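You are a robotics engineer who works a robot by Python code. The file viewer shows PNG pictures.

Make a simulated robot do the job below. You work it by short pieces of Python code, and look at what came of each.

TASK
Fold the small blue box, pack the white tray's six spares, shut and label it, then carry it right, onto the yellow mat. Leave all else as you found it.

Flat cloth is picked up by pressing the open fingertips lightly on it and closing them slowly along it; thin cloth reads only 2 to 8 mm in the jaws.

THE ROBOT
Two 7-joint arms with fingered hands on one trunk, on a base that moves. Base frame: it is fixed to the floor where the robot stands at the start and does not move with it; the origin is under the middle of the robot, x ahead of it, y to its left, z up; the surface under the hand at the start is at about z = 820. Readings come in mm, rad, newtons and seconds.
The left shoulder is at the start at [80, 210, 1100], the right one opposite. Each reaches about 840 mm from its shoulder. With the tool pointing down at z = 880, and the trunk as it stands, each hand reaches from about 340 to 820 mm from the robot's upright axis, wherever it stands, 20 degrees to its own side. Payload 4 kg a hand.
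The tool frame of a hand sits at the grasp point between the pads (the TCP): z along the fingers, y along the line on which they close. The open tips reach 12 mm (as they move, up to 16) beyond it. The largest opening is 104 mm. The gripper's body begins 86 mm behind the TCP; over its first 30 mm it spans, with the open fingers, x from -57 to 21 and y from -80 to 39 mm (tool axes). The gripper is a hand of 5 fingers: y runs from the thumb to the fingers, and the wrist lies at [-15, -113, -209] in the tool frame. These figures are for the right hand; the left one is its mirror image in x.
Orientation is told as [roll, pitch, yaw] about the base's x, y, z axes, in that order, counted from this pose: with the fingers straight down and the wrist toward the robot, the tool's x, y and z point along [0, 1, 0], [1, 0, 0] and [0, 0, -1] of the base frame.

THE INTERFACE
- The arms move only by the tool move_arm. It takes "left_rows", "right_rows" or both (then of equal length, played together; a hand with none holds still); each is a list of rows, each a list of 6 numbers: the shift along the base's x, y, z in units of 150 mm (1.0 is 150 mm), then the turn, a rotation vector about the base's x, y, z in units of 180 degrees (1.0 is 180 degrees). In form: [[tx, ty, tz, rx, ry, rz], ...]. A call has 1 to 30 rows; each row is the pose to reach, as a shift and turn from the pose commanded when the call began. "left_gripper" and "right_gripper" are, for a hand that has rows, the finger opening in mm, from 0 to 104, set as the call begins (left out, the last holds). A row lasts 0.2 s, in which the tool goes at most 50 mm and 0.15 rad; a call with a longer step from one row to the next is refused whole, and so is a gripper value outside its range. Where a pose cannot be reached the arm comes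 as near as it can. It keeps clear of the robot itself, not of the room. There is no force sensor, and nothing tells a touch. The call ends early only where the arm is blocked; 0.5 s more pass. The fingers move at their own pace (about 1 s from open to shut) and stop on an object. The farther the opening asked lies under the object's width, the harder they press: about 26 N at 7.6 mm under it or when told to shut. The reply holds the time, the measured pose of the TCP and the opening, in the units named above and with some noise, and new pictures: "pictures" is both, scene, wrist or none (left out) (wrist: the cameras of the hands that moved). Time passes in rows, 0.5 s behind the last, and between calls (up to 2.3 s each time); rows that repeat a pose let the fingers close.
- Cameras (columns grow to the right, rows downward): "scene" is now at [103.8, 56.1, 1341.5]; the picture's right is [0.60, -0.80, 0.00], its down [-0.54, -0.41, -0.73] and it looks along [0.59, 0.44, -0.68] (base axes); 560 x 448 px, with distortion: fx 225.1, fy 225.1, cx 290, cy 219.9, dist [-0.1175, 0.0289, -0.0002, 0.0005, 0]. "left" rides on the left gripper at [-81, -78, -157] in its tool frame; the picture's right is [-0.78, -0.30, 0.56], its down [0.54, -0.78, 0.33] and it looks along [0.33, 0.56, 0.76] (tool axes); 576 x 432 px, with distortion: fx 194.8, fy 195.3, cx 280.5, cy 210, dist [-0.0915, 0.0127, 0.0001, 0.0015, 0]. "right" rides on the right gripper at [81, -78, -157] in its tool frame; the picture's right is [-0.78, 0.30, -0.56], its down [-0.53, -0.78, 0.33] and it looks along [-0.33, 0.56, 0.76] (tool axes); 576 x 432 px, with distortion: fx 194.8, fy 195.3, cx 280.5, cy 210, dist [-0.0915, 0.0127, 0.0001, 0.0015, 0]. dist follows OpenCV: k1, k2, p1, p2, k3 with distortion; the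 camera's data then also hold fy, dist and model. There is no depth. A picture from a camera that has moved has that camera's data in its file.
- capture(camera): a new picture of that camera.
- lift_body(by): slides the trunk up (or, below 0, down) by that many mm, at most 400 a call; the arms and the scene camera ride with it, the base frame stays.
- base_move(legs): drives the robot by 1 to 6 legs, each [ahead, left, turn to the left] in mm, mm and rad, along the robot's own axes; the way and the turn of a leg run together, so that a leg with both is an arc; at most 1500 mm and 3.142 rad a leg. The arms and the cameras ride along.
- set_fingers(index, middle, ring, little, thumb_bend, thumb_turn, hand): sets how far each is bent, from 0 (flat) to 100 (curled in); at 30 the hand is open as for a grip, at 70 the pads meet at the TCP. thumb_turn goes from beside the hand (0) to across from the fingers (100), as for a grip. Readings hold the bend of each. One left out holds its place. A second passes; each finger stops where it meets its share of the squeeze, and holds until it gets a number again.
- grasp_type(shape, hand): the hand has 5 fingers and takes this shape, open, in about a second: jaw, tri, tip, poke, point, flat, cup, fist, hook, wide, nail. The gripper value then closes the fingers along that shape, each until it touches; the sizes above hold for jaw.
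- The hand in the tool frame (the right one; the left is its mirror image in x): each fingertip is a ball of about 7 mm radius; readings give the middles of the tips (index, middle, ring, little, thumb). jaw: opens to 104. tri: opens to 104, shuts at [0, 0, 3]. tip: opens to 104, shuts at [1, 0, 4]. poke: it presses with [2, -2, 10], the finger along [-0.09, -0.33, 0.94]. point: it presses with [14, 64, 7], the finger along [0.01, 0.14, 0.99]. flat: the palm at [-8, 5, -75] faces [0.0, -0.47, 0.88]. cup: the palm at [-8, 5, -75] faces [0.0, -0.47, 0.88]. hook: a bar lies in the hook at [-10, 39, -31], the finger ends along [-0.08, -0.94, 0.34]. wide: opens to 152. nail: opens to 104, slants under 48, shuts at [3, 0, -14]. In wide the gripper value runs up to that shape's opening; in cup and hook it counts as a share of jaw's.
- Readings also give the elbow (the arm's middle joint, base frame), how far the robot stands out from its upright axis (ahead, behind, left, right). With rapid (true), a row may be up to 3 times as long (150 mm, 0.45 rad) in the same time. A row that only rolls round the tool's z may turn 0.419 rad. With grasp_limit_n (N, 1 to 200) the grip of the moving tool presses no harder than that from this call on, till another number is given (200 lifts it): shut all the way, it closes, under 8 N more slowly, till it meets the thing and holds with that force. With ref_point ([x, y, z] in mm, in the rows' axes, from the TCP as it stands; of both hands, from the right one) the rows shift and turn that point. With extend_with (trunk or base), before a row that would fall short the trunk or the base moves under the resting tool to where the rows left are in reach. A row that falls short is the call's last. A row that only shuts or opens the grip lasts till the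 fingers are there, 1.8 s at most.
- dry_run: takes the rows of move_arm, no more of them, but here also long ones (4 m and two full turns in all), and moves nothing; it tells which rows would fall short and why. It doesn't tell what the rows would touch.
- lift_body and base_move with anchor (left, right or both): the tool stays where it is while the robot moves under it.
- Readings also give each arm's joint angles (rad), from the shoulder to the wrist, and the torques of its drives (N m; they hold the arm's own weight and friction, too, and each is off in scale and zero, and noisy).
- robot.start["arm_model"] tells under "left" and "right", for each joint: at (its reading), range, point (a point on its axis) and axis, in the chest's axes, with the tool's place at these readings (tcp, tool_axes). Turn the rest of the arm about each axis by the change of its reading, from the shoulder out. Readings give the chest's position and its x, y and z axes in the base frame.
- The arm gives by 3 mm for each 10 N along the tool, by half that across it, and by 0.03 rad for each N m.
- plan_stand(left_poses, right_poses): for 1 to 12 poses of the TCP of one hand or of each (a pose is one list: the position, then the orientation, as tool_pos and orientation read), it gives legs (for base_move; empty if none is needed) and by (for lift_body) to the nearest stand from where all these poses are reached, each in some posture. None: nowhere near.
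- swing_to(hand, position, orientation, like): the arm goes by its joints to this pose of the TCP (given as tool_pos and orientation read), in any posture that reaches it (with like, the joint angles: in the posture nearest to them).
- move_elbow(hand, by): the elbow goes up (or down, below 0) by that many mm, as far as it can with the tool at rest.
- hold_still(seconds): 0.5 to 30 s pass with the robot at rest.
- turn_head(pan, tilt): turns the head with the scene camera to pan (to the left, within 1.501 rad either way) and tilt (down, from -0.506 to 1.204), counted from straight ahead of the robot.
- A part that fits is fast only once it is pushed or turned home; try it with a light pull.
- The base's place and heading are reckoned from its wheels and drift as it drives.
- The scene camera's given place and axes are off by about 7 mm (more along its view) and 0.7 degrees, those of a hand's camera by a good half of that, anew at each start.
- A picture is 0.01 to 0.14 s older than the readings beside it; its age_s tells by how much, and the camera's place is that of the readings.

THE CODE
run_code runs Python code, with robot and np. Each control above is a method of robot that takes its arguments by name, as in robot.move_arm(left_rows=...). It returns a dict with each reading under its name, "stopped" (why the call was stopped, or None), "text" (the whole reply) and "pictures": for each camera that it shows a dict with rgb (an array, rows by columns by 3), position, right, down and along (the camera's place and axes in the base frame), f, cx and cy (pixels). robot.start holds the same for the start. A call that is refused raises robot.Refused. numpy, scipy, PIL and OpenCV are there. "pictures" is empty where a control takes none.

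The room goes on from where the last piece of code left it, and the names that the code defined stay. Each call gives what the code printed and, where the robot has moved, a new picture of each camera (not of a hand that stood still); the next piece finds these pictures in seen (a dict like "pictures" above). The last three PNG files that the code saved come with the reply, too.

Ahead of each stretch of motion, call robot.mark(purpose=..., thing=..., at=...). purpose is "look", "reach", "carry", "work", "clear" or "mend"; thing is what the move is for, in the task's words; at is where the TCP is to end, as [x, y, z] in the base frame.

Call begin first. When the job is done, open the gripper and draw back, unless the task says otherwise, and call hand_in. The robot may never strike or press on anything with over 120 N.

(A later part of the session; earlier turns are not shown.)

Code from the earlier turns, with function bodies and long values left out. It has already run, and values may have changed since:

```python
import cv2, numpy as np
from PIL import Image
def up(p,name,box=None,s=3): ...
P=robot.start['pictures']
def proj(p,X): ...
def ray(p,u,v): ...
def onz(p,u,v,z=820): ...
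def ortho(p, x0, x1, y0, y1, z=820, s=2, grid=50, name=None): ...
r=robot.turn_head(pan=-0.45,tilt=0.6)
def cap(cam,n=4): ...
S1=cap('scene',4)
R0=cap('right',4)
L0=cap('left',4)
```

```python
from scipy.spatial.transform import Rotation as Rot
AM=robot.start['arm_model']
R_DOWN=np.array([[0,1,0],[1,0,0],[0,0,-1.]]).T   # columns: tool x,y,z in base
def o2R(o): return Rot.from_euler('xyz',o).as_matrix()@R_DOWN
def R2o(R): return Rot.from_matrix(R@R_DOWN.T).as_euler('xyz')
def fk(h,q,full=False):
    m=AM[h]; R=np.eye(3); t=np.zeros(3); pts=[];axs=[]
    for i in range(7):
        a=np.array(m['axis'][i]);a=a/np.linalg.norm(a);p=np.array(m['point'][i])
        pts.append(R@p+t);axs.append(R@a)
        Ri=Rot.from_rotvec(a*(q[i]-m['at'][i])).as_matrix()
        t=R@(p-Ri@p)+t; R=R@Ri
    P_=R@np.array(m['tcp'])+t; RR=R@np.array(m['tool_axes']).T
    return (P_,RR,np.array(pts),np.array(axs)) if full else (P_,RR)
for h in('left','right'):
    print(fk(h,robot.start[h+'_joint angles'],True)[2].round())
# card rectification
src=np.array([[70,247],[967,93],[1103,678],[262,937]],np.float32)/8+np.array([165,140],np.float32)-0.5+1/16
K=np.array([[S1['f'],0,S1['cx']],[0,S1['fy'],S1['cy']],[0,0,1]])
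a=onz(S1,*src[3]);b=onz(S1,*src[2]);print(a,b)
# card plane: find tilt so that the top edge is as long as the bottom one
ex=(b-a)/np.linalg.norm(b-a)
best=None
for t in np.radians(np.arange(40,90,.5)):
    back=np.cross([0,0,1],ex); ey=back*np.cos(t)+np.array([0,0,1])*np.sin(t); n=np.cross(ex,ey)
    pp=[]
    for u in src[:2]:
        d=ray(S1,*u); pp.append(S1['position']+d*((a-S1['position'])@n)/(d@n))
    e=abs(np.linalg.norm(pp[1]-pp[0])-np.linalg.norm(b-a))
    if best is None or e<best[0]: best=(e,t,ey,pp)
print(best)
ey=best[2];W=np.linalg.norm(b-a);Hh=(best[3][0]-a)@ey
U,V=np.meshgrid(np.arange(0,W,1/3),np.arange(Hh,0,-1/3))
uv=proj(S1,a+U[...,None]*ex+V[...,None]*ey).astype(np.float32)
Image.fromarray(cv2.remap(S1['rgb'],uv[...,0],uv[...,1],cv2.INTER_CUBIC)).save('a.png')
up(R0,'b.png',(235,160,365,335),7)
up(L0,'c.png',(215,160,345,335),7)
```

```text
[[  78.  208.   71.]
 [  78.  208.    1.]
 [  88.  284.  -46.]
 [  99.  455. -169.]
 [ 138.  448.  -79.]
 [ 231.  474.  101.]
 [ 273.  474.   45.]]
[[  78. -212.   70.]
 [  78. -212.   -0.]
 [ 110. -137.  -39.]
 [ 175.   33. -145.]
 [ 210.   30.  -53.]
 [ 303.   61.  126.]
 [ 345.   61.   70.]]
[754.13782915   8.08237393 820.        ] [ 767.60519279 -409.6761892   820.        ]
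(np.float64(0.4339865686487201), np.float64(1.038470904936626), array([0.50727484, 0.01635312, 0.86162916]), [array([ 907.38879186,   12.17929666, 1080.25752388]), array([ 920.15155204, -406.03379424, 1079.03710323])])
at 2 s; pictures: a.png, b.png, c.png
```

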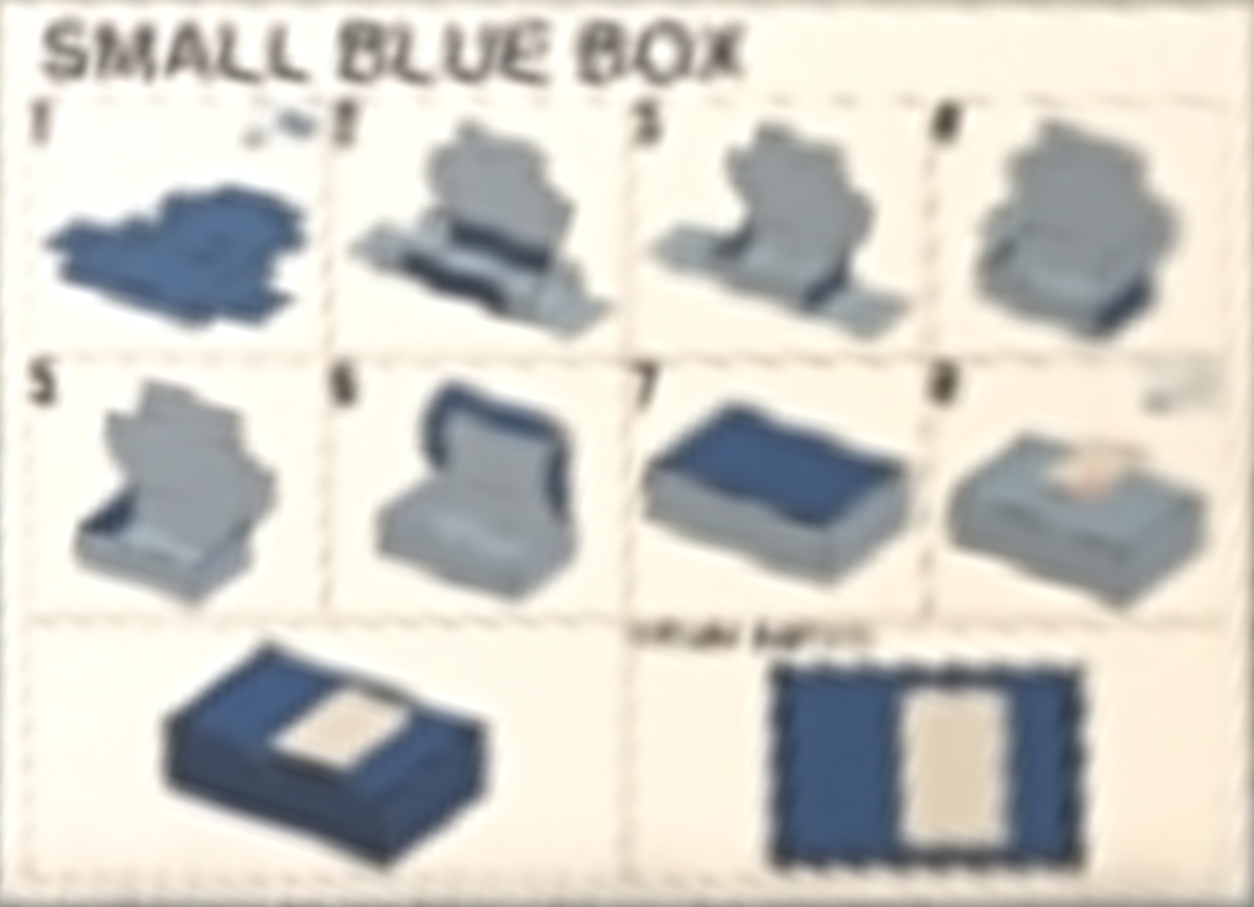

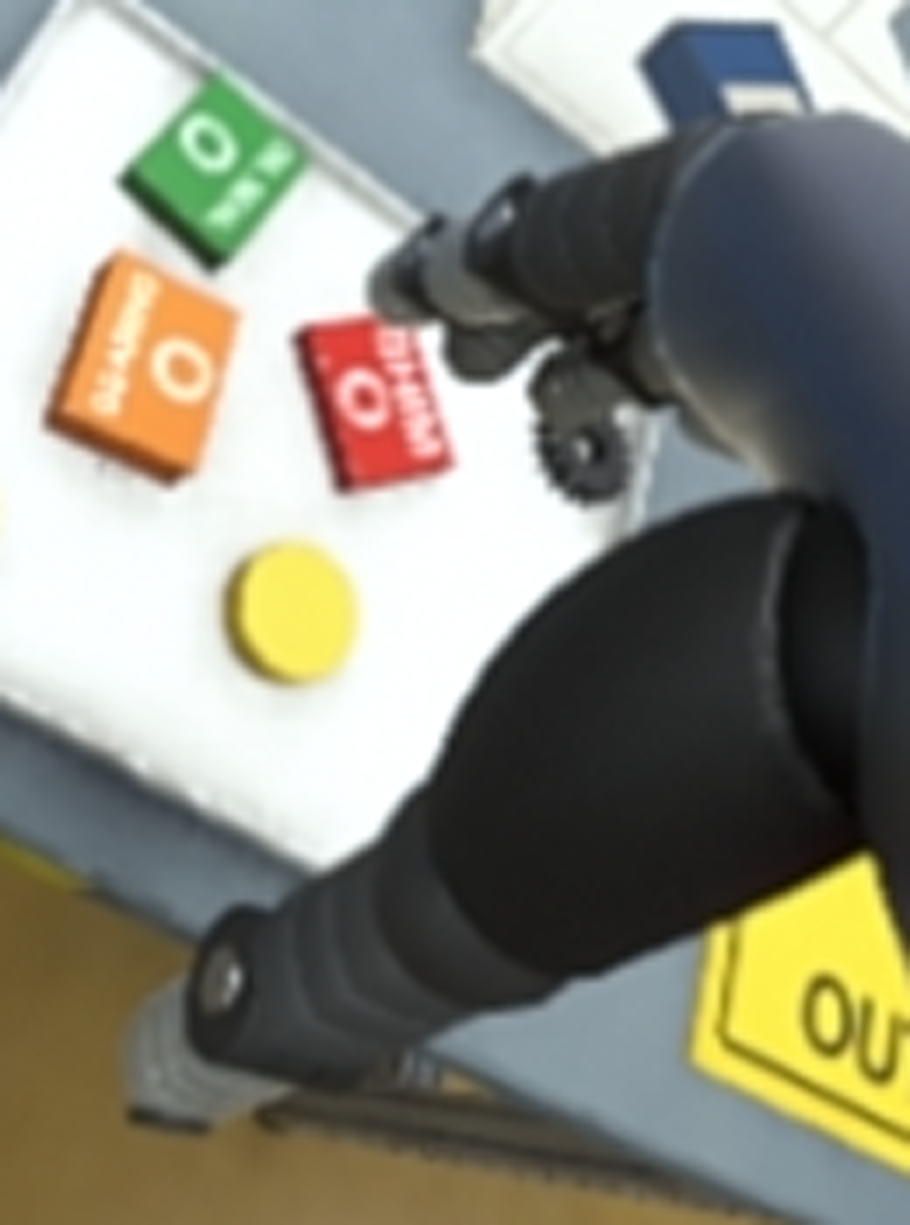

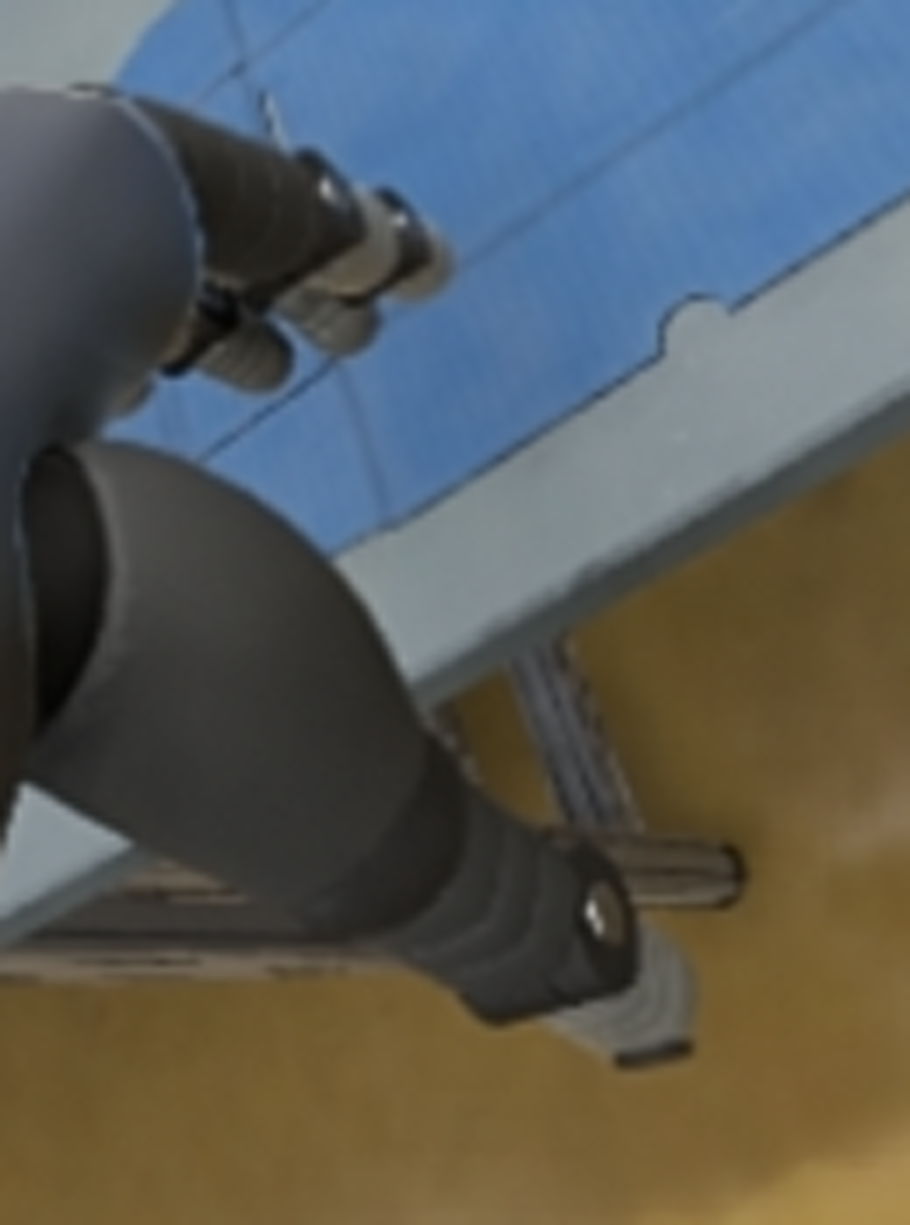

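```python
robot.mark(purpose="reach",thing="the small blue box (flat blank)",at=[420,520,1114])
r=robot.lift_body(by=100)
R1=cap('right',3);L1=cap('left',3);S2=cap('scene',3)
r=robot.base_move(legs=[[0,440,0]])
r=robot.turn_head(pan=0.0,tilt=0.85)
print(r['text'])
R2=cap('right',3);L2=cap('left',3);S3=cap('scene',3)
ortho(R2,400,1000,150,750,s=2,name='a.png')
ortho(S3,400,1000,150,750,s=2,name='b.png')
```

```text
time_s: 8.0
left_tool_pos: [345.0, 915.0, 1089.4]
left_orientation: [-0.001, 0.001, 0.005]
left_finger_gap: 103.5
left_shape: jaw
left_bend: [30.0, 30.0, 30.0, 30.0, 30.0, 97.0]
left_fingertips: [[-6.0, 58.1, 3.1], [11.1, 59.1, 3.6], [28.6, 60.0, 0.1], [42.8, 57.1, -19.0], [0.1, -58.9, 2.7]]
left_joint angles: [1.449, 1.028, -0.48, 1.878, 1.157, -2.012, -0.138]
left_joint torques: [0.37, 10.68, 2.18, 1.44, 0.21, 0.76, -0.2]
left_elbow: [93.2, 911.0, 1028.2]
right_tool_pos: [418.3, 533.9, 1114.9]
right_orientation: [-0.001, 0.001, 0.004]
right_finger_gap: 103.5
right_shape: jaw
right_bend: [30.0, 30.0, 30.0, 30.0, 30.0, 97.0]
right_fingertips: [[5.7, 58.7, 4.0], [-10.7, 59.6, 3.8], [-28.2, 58.6, -0.4], [-43.0, 57.3, -18.1], [0.5, -58.9, 1.8]]
right_joint angles: [-1.168, 1.129, 0.37, 1.66, -0.96, -2.012, 0.166]
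right_joint torques: [-0.06, 11.76, -1.4, 2.16, -0.01, 0.89, 0.07]
right_elbow: [172.1, 486.2, 1053.3]
trunk travel left (down, up): [-575.0, 265.0]
robot x, y, heading: [-6.1, 447.5, 0.005]
stands out: [497.0, 270.0, 529.0, 293.0]
chest position: [0.9, 453.9, 1200.4]
chest axes: [[1.0, 0.003, -0.0017], [-0.003, 1.0, -0.002], [0.0017, 0.002, 1.0]]
head pan, tilt: [0.002, 0.852]
at 8 s; pictures: scene, right, left, a.png, b.png
```

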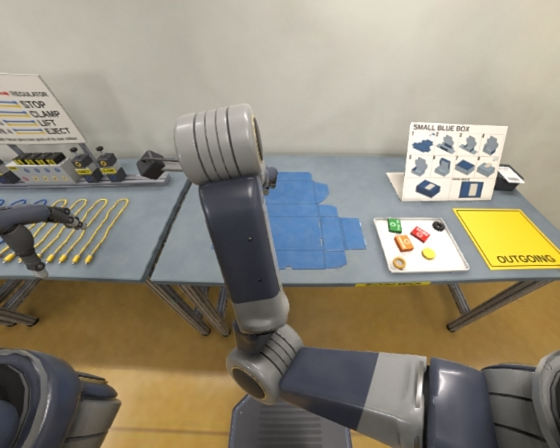

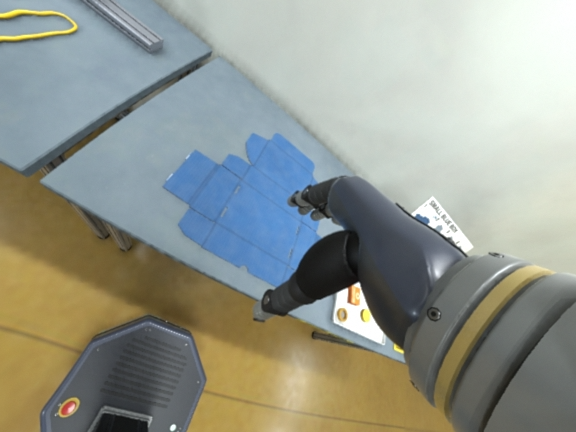

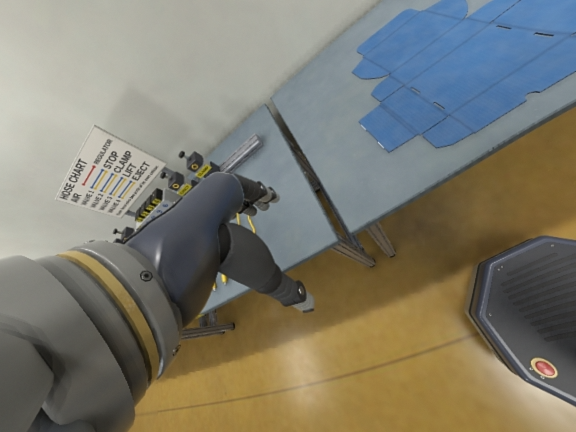

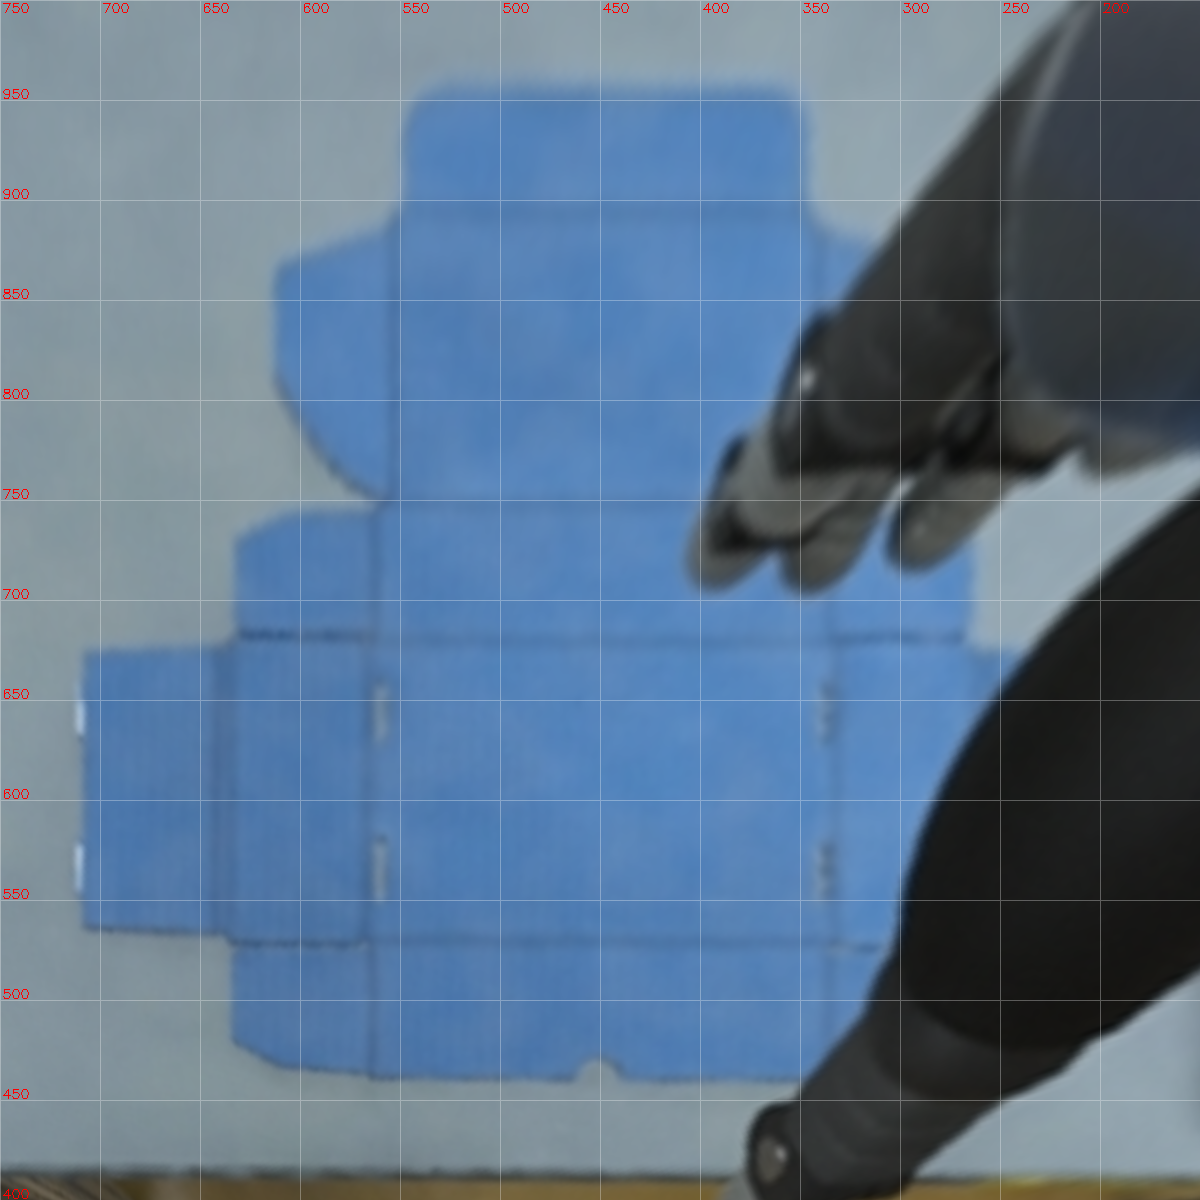

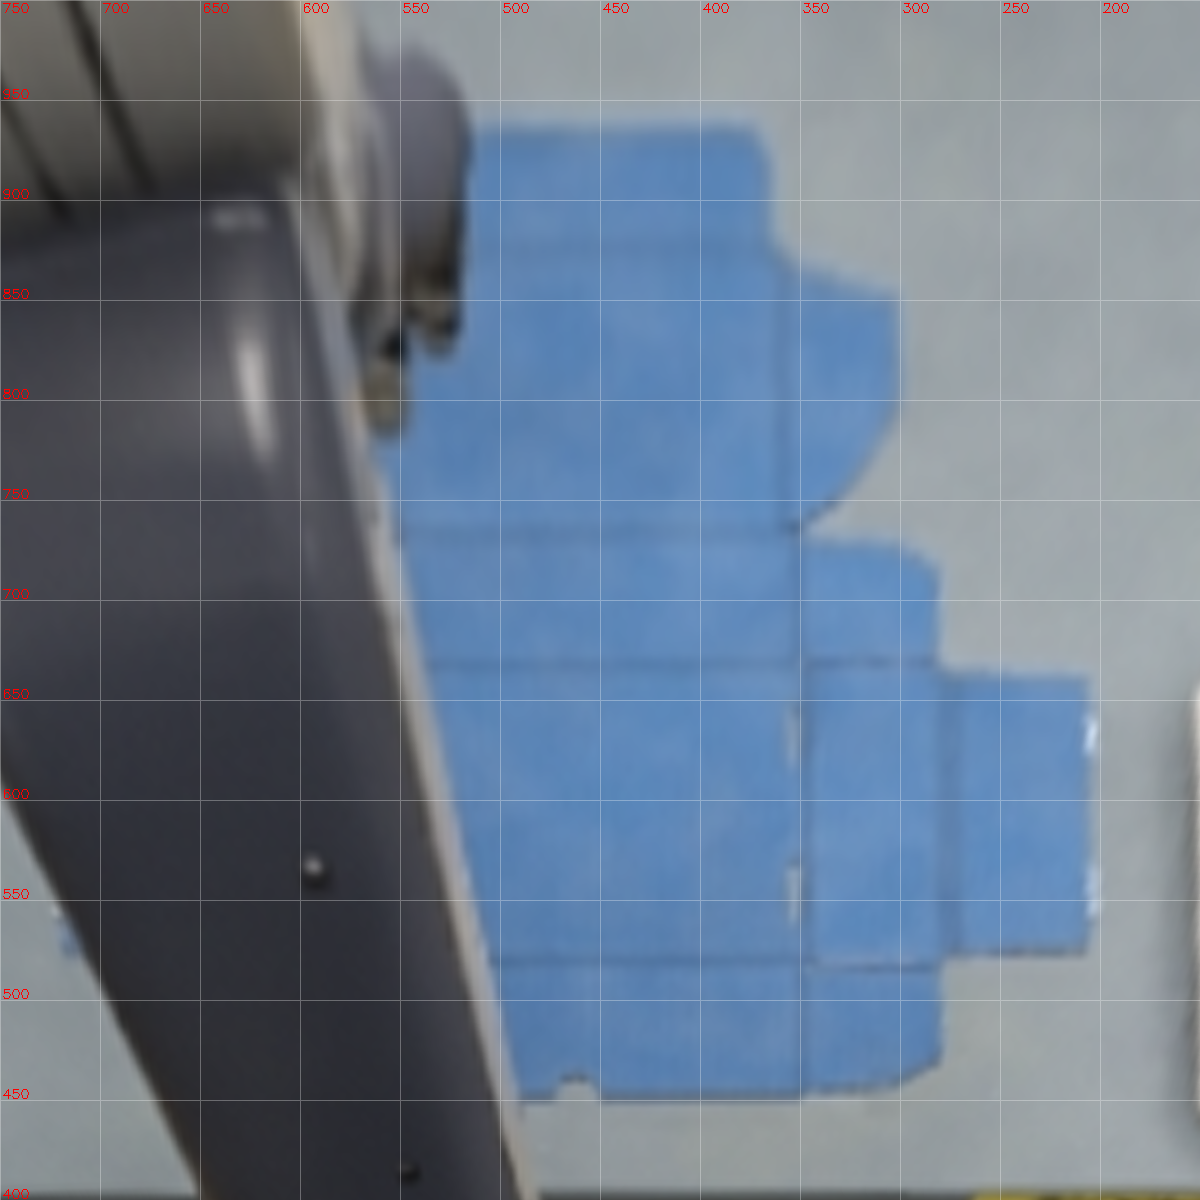

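```python
up(L2,'a.png',(340,0,576,170),6)
ortho(L2,400,1000,300,750,s=2,name='b.png')
def gray(im): 
    return im.astype(np.float32)
def patch(p,c,half,s=2,z=820):
    im=ortho(p,c[0]-half,c[0]+half,c[1]-half,c[1]+half,z=z,s=s,grid=0).astype(np.float32)
    g=im.mean(2); b=(im[...,2]-im[...,0])/(im.sum(2)+1)*600
    return np.dstack([cv2.GaussianBlur(g,(0,0),2),cv2.GaussianBlur(b,(0,0),2)])
def match(pa,ca,pb,cb,half=16,srch=9,s=2):
    A=patch(pa,ca,half,s);B=patch(pb,cb,half+srch,s)
    sc=cv2.matchTemplate(B,A,cv2.TM_CCOEFF_NORMED)
    i,j=np.unravel_index(sc.argmax(),sc.shape)
    if i in(0,sc.shape[0]-1) or j in(0,sc.shape[1]-1): return None,0
    di=.5*(sc[i-1,j]-sc[i+1,j])/(sc[i-1,j]-2*sc[i,j]+sc[i+1,j]); dj=.5*(sc[i,j-1]-sc[i,j+1])/(sc[i,j-1]-2*sc[i,j]+sc[i,j+1])
    return np.array([cb[0]+srch-(i+di)/s,cb[1]+srch-(j+dj)/s]),sc[i,j]
ortho(R1,400,1000,150,750,s=2,name='c.png')
```

```text
at 8 s; pictures: a.png, b.png, c.png
```

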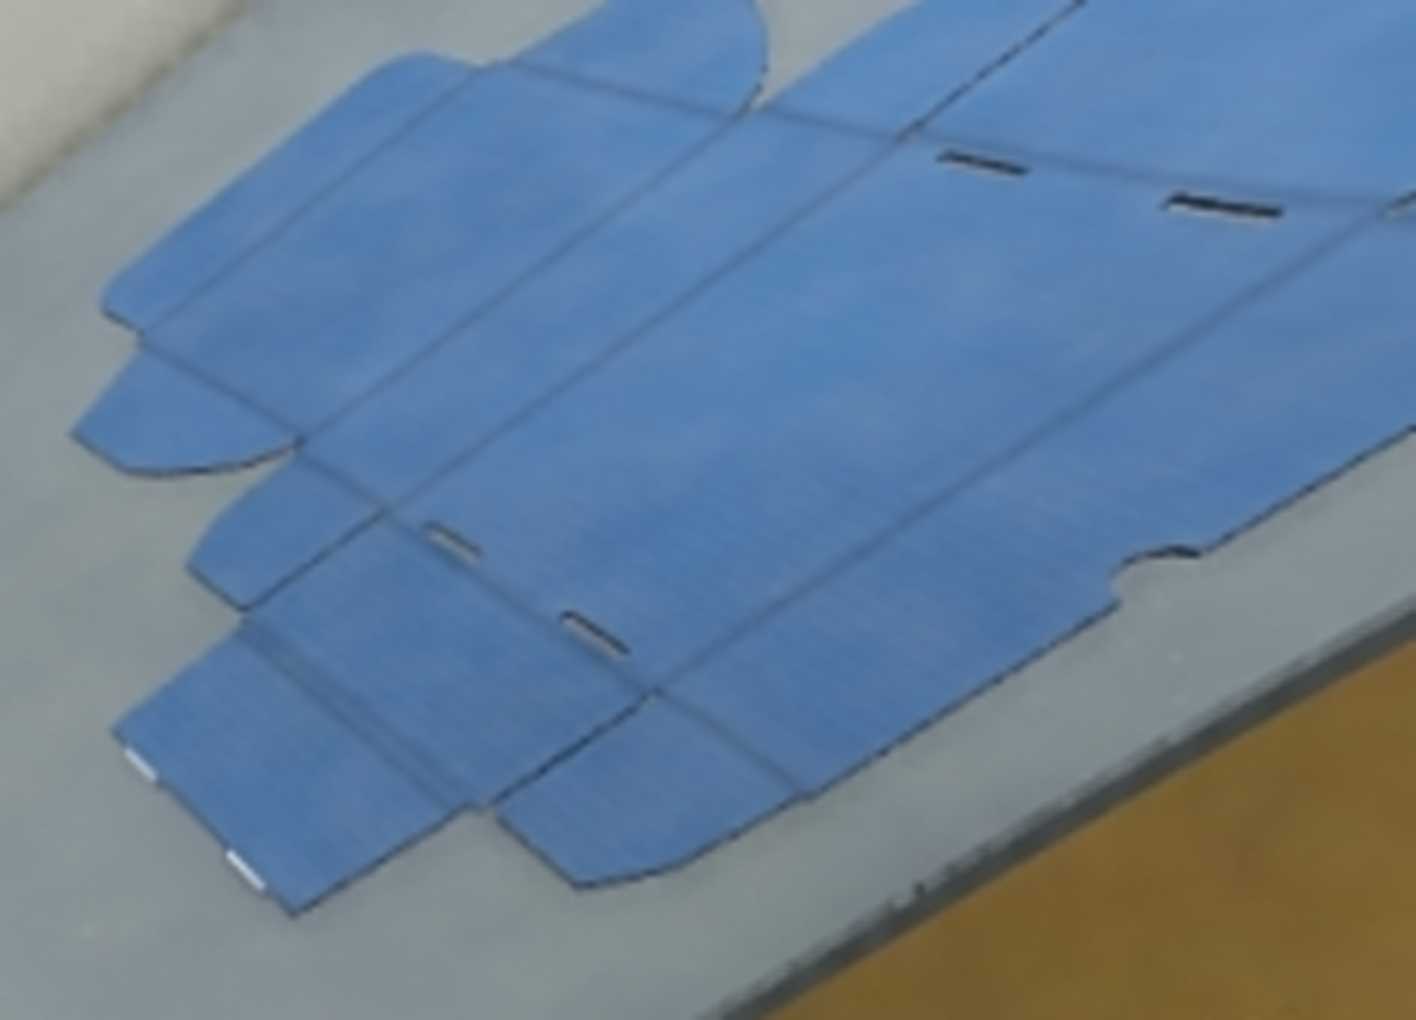

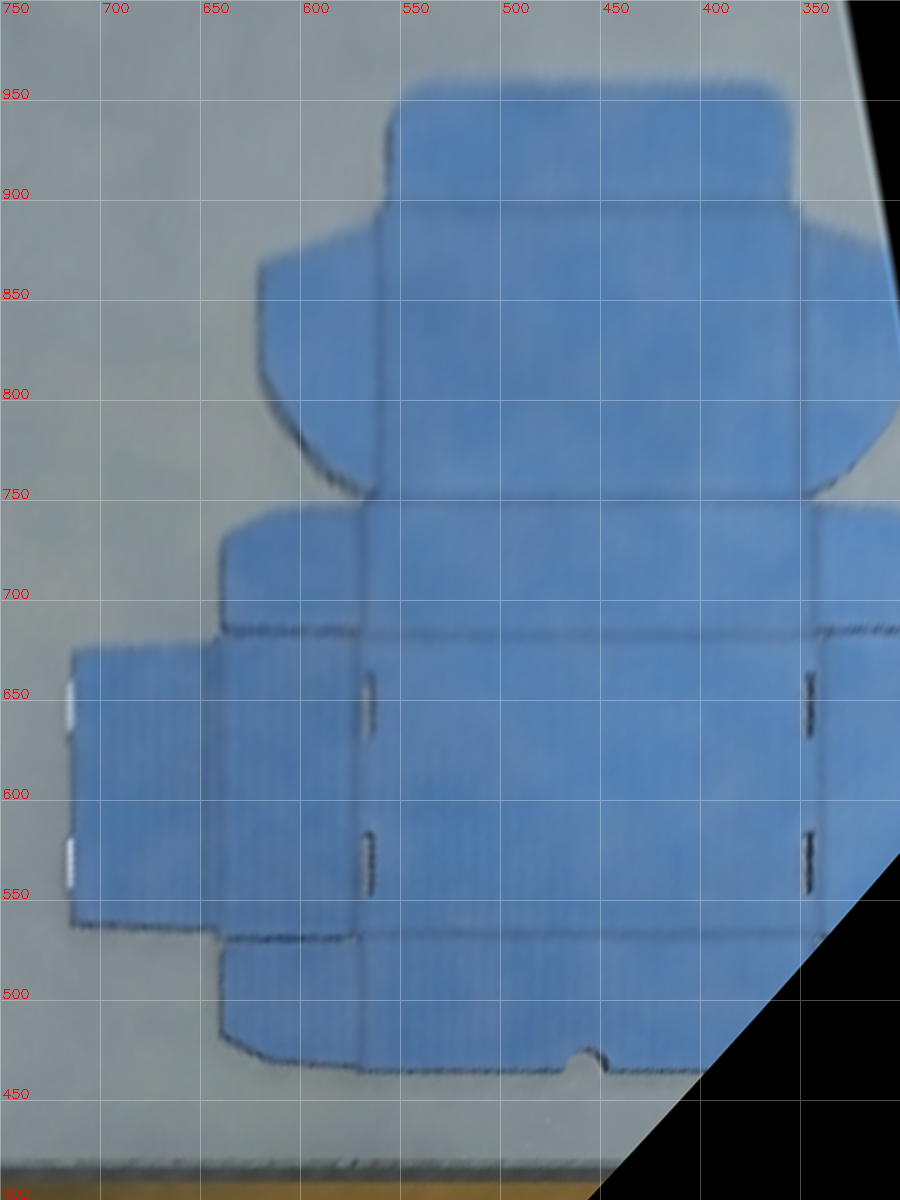

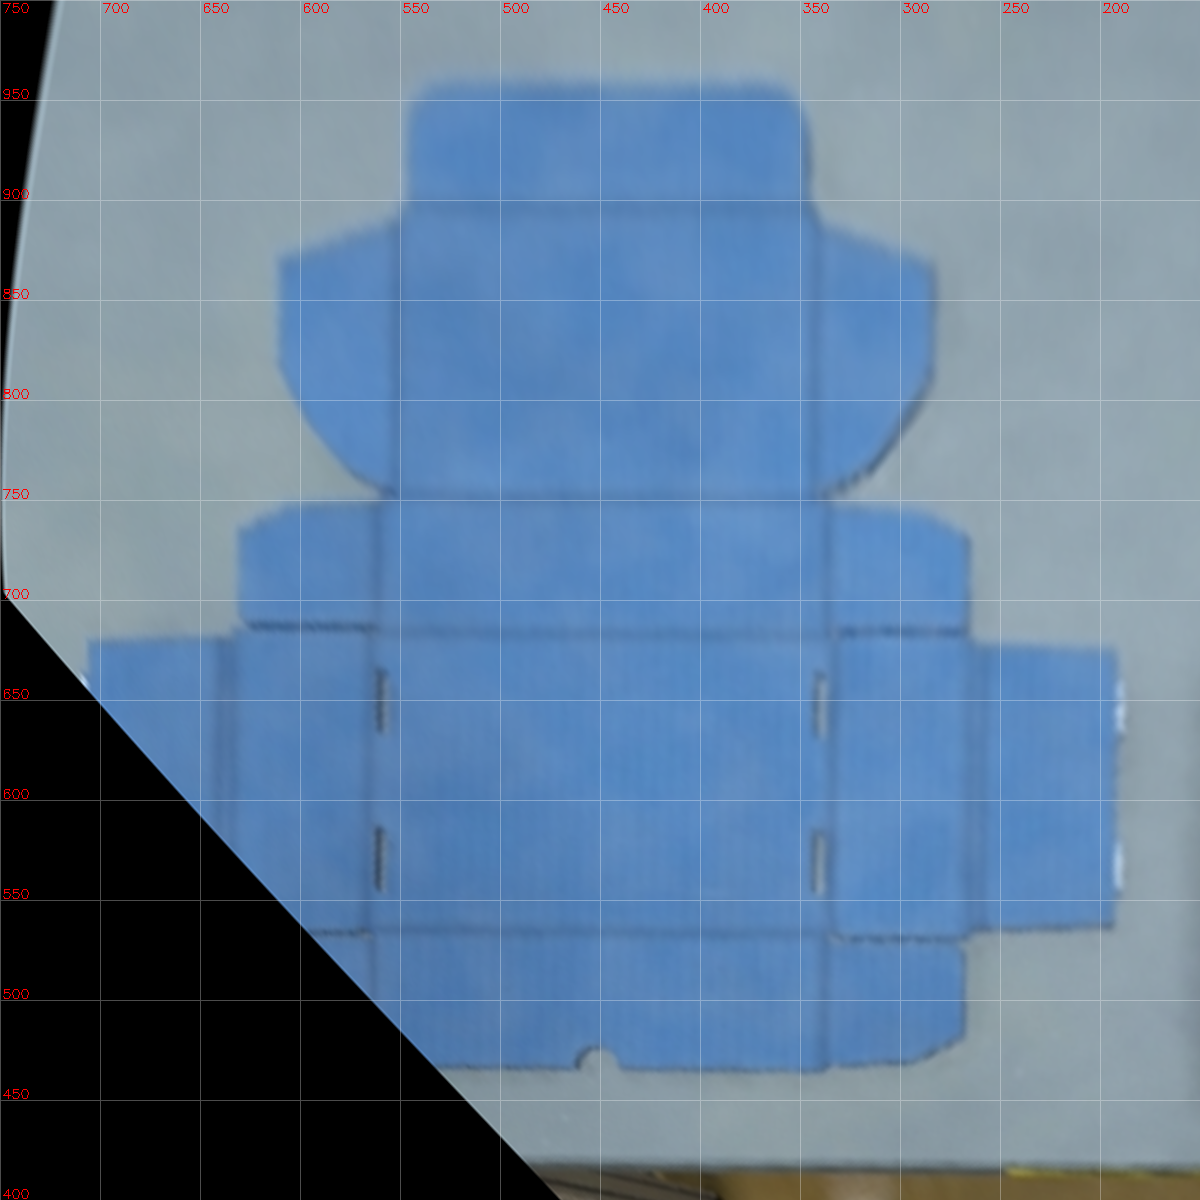

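```python
from scipy.optimize import least_squares
F=[(650,559.5),(570,560),(648,339),(569,340.5),(472,451),(533,336),(683,335),(535,565),(685,562),(752,340),(752,557),(893,343),(895,550),(478,272),(737,268),(739,628),(868,284),(870,610),(537,194),(676,193),(950,354),(950,538),(532,266),(682,264),(685,634)]
views={'R0':(R0,'right',0,(0,0)),'R1':(R1,'right',0,(0,0)),'L0':(L0,'left',0,(1,8)),'L1':(L1,'left',0,(1,8)),'S0':(P['scene'],'scene',0,(-15,5)),'S2':(S2,'scene',0,(-12,18)),
 'R2':(R2,'right',1,(-4,0)),'L2':(L2,'left',1,(-2,6)),'S3':(S3,'scene',1,(-15,13))}
obs=[]
for vn,(p,cam,st,off) in views.items():
    n=0
    for k,f in enumerate(F):
        c=np.array(f)+off
        uv=proj(p,[c[0],c[1],820])
        if not(12<uv[0]<p['rgb'].shape[1]-12 and 12<uv[1]<p['rgb'].shape[0]-12): continue
        m,sc=match(R1,f,p,c,srch=12)
        if m is not None and sc>0.85:
            obs.append((vn,k,proj(p,[m[0],m[1],820]))); n+=1
    print(vn,n)
def corr(p,d):
    q=dict(p); R=np.array([p['right'],p['down'],p['along']]).T
    q['position']=p['position']+R@d[:3]
    R=R@Rot.from_rotvec(d[3:6]).as_matrix()
    q['right'],q['down'],q['along']=R.T
    return q
cams=['right','left','scene']
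def unpack(x):
    return {c:x[6*i:6*i+6] for i,c in enumerate(cams)},x[18:21],x[21],x[22:].reshape(-1,3)
def res(x):
    D,dr,z0,X=unpack(x); out=[]
    Q={vn:corr(v[0],D[v[1]]) for vn,v in views.items()}
    X0=(X-[0,450,0])@Rot.from_euler('z',dr[2]).as_matrix().T+[dr[0],450+dr[1],0]
    for vn,k,uv in obs: out+=list((proj(Q[vn],(X if views[vn][2] else X0)[k])-uv)/0.25)
    for c in cams:
        s=1 if c=='scene' else .6
        out+=list(D[c][:3]/(np.array([4,4,7])*s))+list(D[c][3:]/(0.008*s))
    out+=list(dr/[8,8,.01]); out+=list((X[:,2]-z0)/1.0); out.append((z0-822)/6)
    return np.array(out)
x0=np.r_[np.zeros(21),822,np.array([(a,b,822) for a,b in F]).ravel()]
sol=least_squares(res,x0,loss='soft_l1',x_scale='jac')
D,dr,z0,X=unpack(sol.x)
np.set_printoptions(precision=4,suppress=True,linewidth=150)
print(D,dr,z0);print(X.round(1)); print(np.sqrt(np.mean(res(sol.x)[:2*len(obs)]**2))*.25)
C=np.linalg.inv(sol.jac.T@sol.jac);print(np.sqrt(np.diag(C))[:25])
```

```text
R0 18
R1 25
L0 20
L1 20
S0 17
S2 2
R2 16
L2 11
S3 14
{'right': array([-3.154 , -1.4854,  0.8401,  0.0054,  0.0004,  0.0001]), 'left': array([ 2.9469, -1.8153, -3.8152, -0.0012, -0.004 ,  0.0018]), 'scene': array([ 1.7687, -2.059 ,  3.5334,  0.0107,  0.0076,  0.0044])} [ 3.8661 -0.5146 -0.0015] 820.5875207053168
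[[648.1 565.6 819.9]
 [567.  564.7 820.7]
 [646.1 344.5 820.3]
 [567.  345.2 820.8]
 [469.7 455.  820. ]
 [530.7 340.6 820.9]
 [681.3 339.9 820.6]
 [531.5 568.9 821. ]
 [682.3 567.6 820.9]
 [751.  344.5 820.5]
 [750.2 563.2 820.4]
 [893.3 350.3 820.1]
 [894.7 558.2 820.4]
 [476.4 276.6 820.3]
 [735.7 273.7 820.5]
 [735.9 633.5 821.1]
 [867.6 290.5 820.5]
 [866.9 617.2 821.6]
 [535.4 198.9 820.3]
 [674.8 198.3 820.6]
 [949.4 361.1 821. ]
 [948.3 545.1 821.5]
 [530.  270.4 820.9]
 [681.3 269.7 820. ]
 [682.6 640.6 820. ]]
0.21036430306690265
[1.9405 1.3533 1.9181 0.0022 0.0017 0.0024 1.7541 1.7398 2.0362 0.0023 0.0016 0.0024 1.8344 2.2219 1.8409 0.002  0.0032 0.0021 1.3956 1.3084 0.0014
 2.5735 1.6601 2.326  2.6317]
at 8 s; pictures: none, as the robot has not moved
```

```python
def C_(p,cam): return corr(p,D[cam])
def toolcam(h):
    s=1 if h=='right' else -1
    p=dict(P[h]); R=o2R(robot.start[h+'_orientation']); t=np.array(robot.start[h+'_tool_pos'])
    p['position']=R.T@(p['position']-t)
    for k in('right','down','along'): p[k]=R.T@p[k]
    return p
TC={h:toolcam(h) for h in('left','right')}
print({h:[TC[h][k] for k in('position','right','down','along')] for h in TC})
def planeview(p,o,ex,ey,w,h,s=6):
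    U,V=np.meshgrid(np.arange(w[0],w[1],1/s),np.arange(h[0],h[1],1/s))
    uv=proj(p,np.array(o)+U[...,None]*np.array(ex)+V[...,None]*np.array(ey)).astype(np.float32)
    return cv2.remap(p['rgb'],np.nan_to_num(uv[...,0]),np.nan_to_num(uv[...,1]),cv2.INTER_CUBIC)
ims=[]
for h,pp in(('right',R2),('left',L2)):
    q=C_(TC[h],h); q['rgb']=(255*(pp['rgb']/255.)**.6).astype(np.uint8)
    im=cv2.resize(q['rgb'][165:335,215:365],None,fx=6,fy=6,interpolation=cv2.INTER_CUBIC)
    for t in robot.start[h+'_fingertips']:
        for qq,col in((q,(255,0,0)),(TC[h],(0,255,0))):
            uv=(proj(qq,t)-[215,165]+.5)*6; rr=7*195/((np.array(t)-qq['position'])@qq['along'])*6
            cv2.circle(im,(int(uv[0]),int(uv[1])),int(rr),col,1)
    ims.append(im)
Image.fromarray(np.hstack(ims)).save('a.png')
q=C_(TC['right'],'right'); q['rgb']=(255*(R2['rgb']/255.)**.6).astype(np.uint8)
im=planeview(q,[3,0,0],[0,1,0],[0,0,1],(-100,100),(-130,50),5)
for y in range(-100,100,20): cv2.line(im,((y+100)*5,0),((y+100)*5,900),(255,255,255),1);cv2.putText(im,str(y),((y+100)*5,12),0,.45,(255,0,0))
for z in range(-120,50,20): cv2.line(im,(0,(z+130)*5),(1000,(z+130)*5),(255,255,255),1);cv2.putText(im,str(z),(0,(z+130)*5),0,.45,(255,0,0))
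Image.fromarray(im).save('b.png')
up(P['scene'],'c.png',(95,110,255,240),8)
```

```text
{'left': [array([ -81.6905,  -80.2953, -156.6954]), array([-0.7746, -0.2954,  0.5593]), array([ 0.5359, -0.7762,  0.3322]), array([0.3361, 0.5571, 0.7595])], 'right': [array([  78.6614,  -78.3211, -158.5576]), array([-0.7777,  0.2951, -0.555 ]), array([-0.533 , -0.7776,  0.3333]), array([-0.3333,  0.5551,  0.7622])]}
at 8 s; pictures: a.png, b.png, c.png
```

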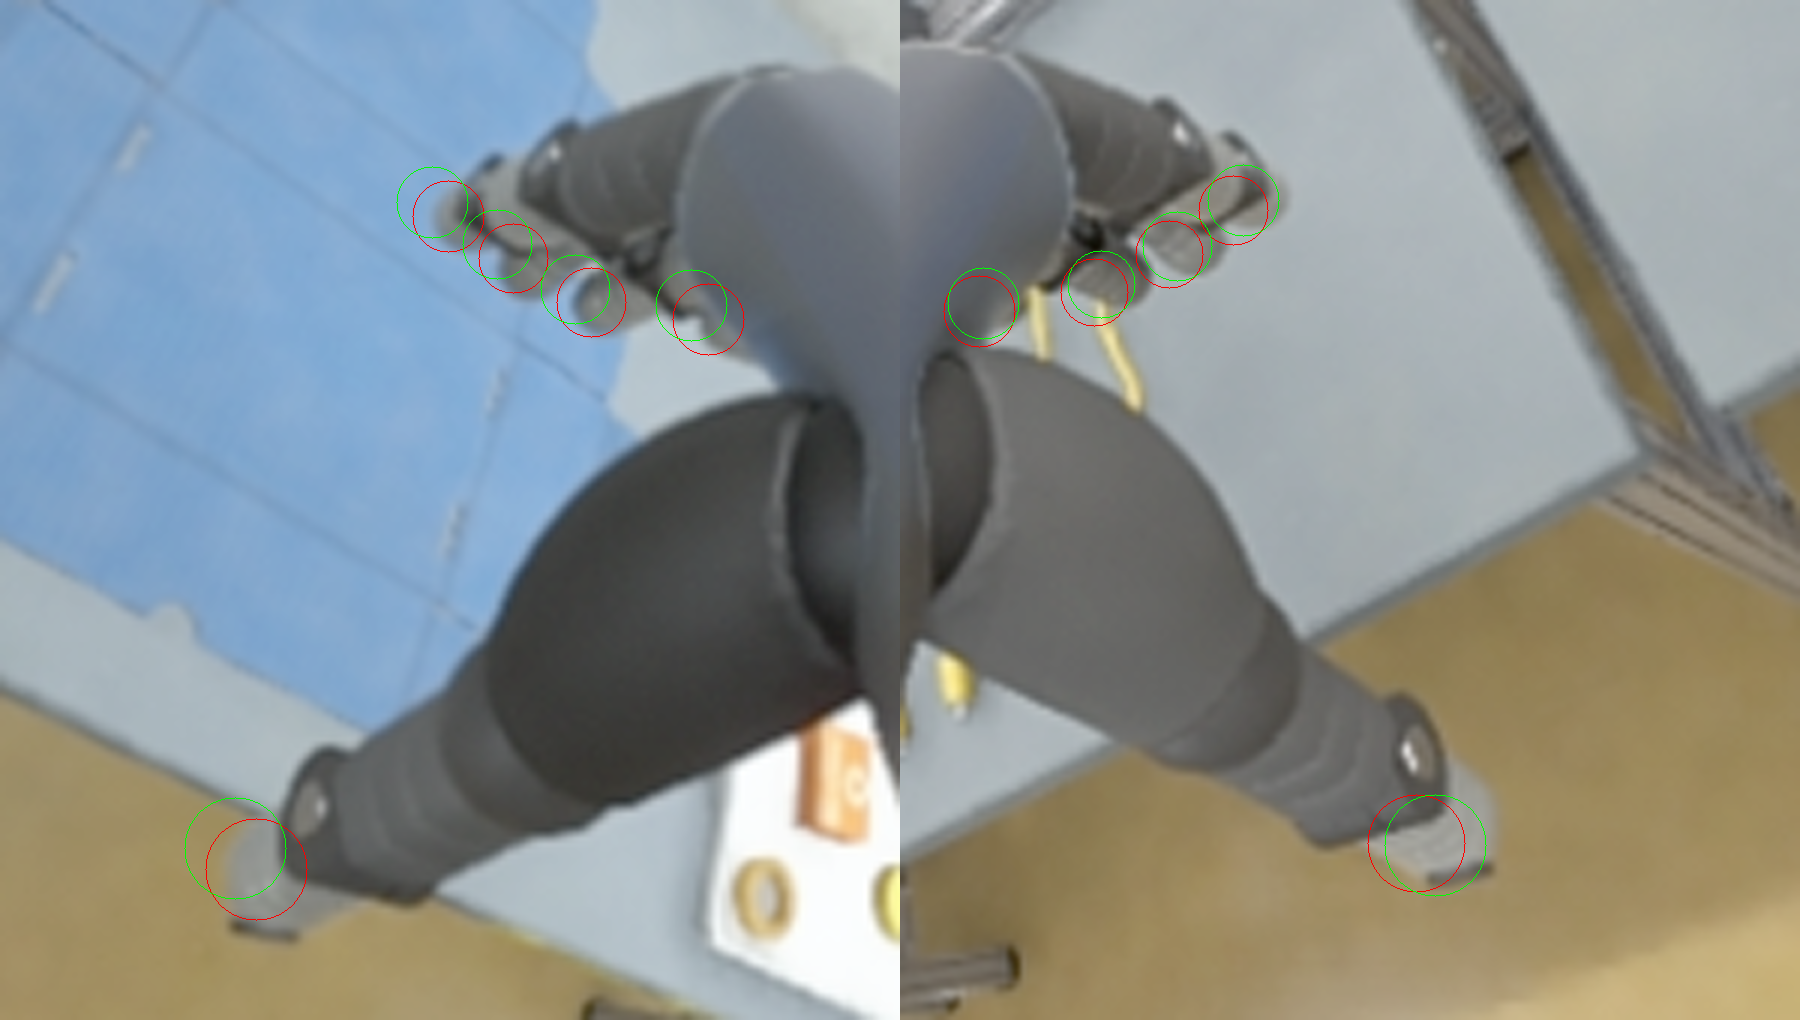

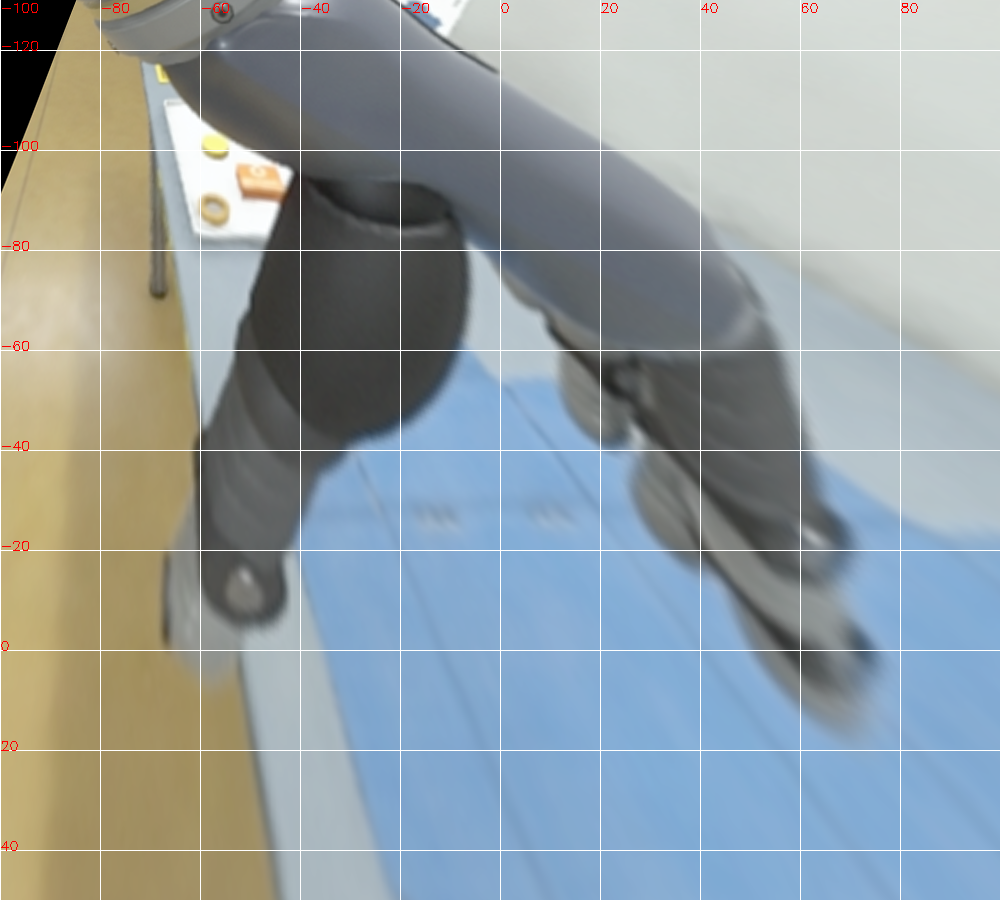

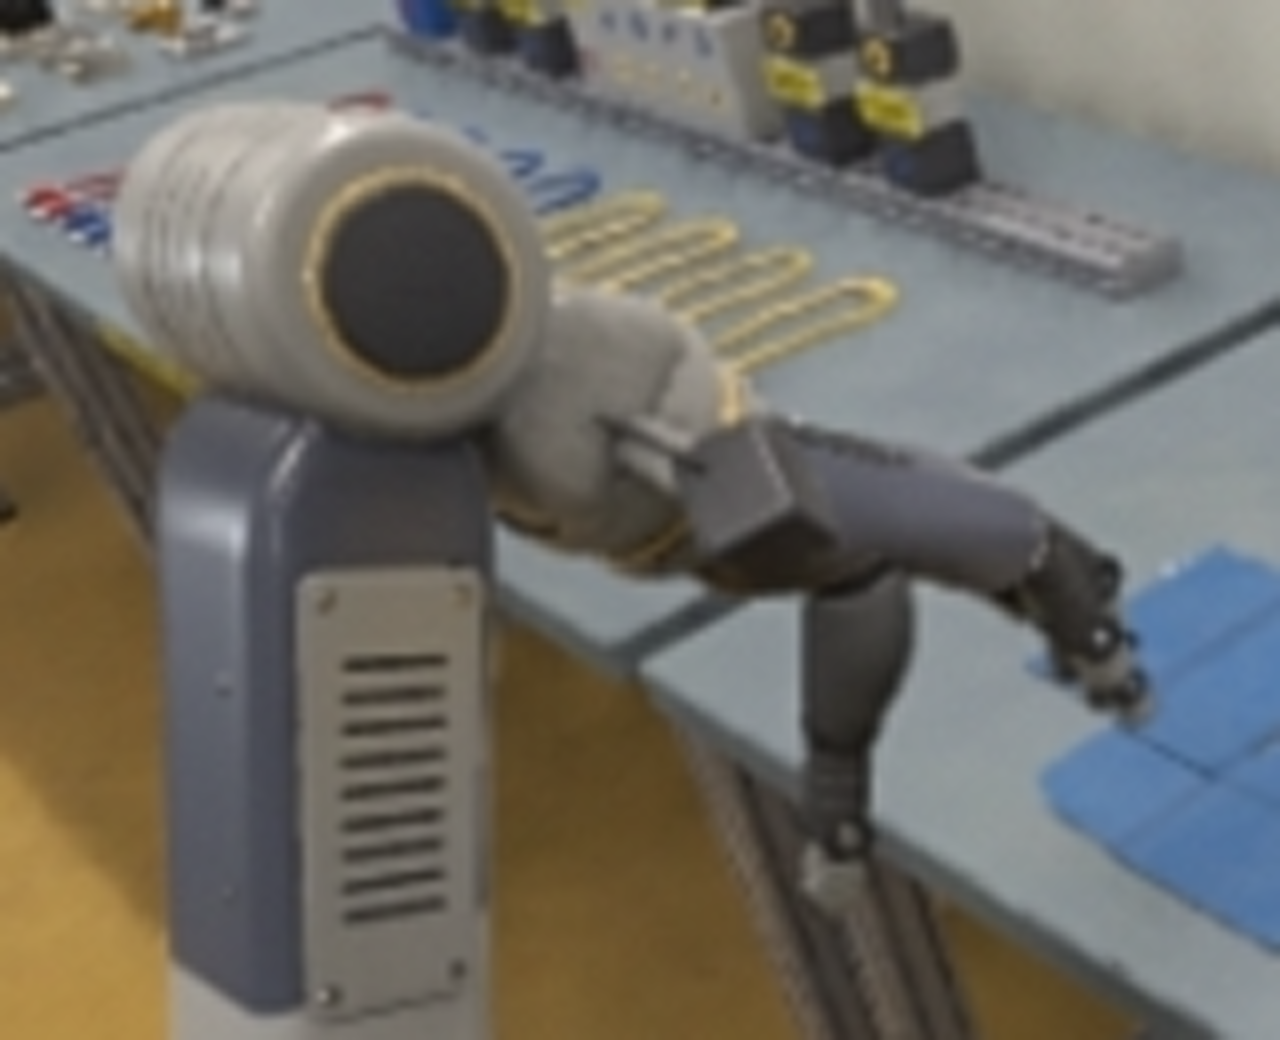

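```python
robot.mark(purpose="reach",thing="the small blue box (lid and back wall)",at=[560,760,900])
r=robot.grasp_type(shape='flat',hand='left')
print(r['text'])
```

```text
time_s: 8.9
left_tool_pos: [345.0, 915.1, 1089.4]
left_orientation: [-0.001, 0.001, 0.005]
left_finger_gap: 96.0
left_shape: flat
left_bend: [3.0, 2.0, 2.0, 4.0, 32.0, 11.0]
left_fingertips: [[-10.7, 93.1, -21.4], [10.9, 104.3, -16.4], [32.2, 95.1, -20.5], [53.2, 72.6, -33.0], [-47.0, 52.4, -43.7]]
left_joint angles: [1.449, 1.028, -0.48, 1.878, 1.157, -2.012, -0.138]
left_joint torques: [0.58, 11.59, 2.45, 1.45, 0.22, 0.87, -0.17]
left_elbow: [93.2, 911.0, 1028.2]
right_tool_pos: [418.3, 534.0, 1114.9]
right_orientation: [-0.001, 0.001, 0.004]
right_finger_gap: 103.5
right_shape: jaw
right_bend: [30.0, 30.0, 30.0, 30.0, 30.0, 97.0]
right_fingertips: [[5.7, 58.7, 4.0], [-10.7, 59.6, 3.8], [-28.2, 58.6, -0.4], [-43.0, 57.3, -18.1], [0.5, -58.9, 1.8]]
right_joint angles: [-1.168, 1.129, 0.37, 1.66, -0.96, -2.012, 0.166]
right_joint torques: [0.01, 11.69, -1.44, 2.37, -0.01, 0.89, 0.08]
right_elbow: [172.1, 486.2, 1053.3]
trunk travel left (down, up): [-575.0, 265.0]
robot x, y, heading: [-6.1, 447.5, 0.005]
stands out: [497.0, 270.0, 529.0, 293.0]
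chest position: [1.0, 454.0, 1200.4]
chest axes: [[1.0, 0.003, -0.0017], [-0.003, 1.0, -0.0021], [0.0017, 0.0021, 1.0]]
head pan, tilt: [0.002, 0.852]
at 9 s; pictures: scene, left
```

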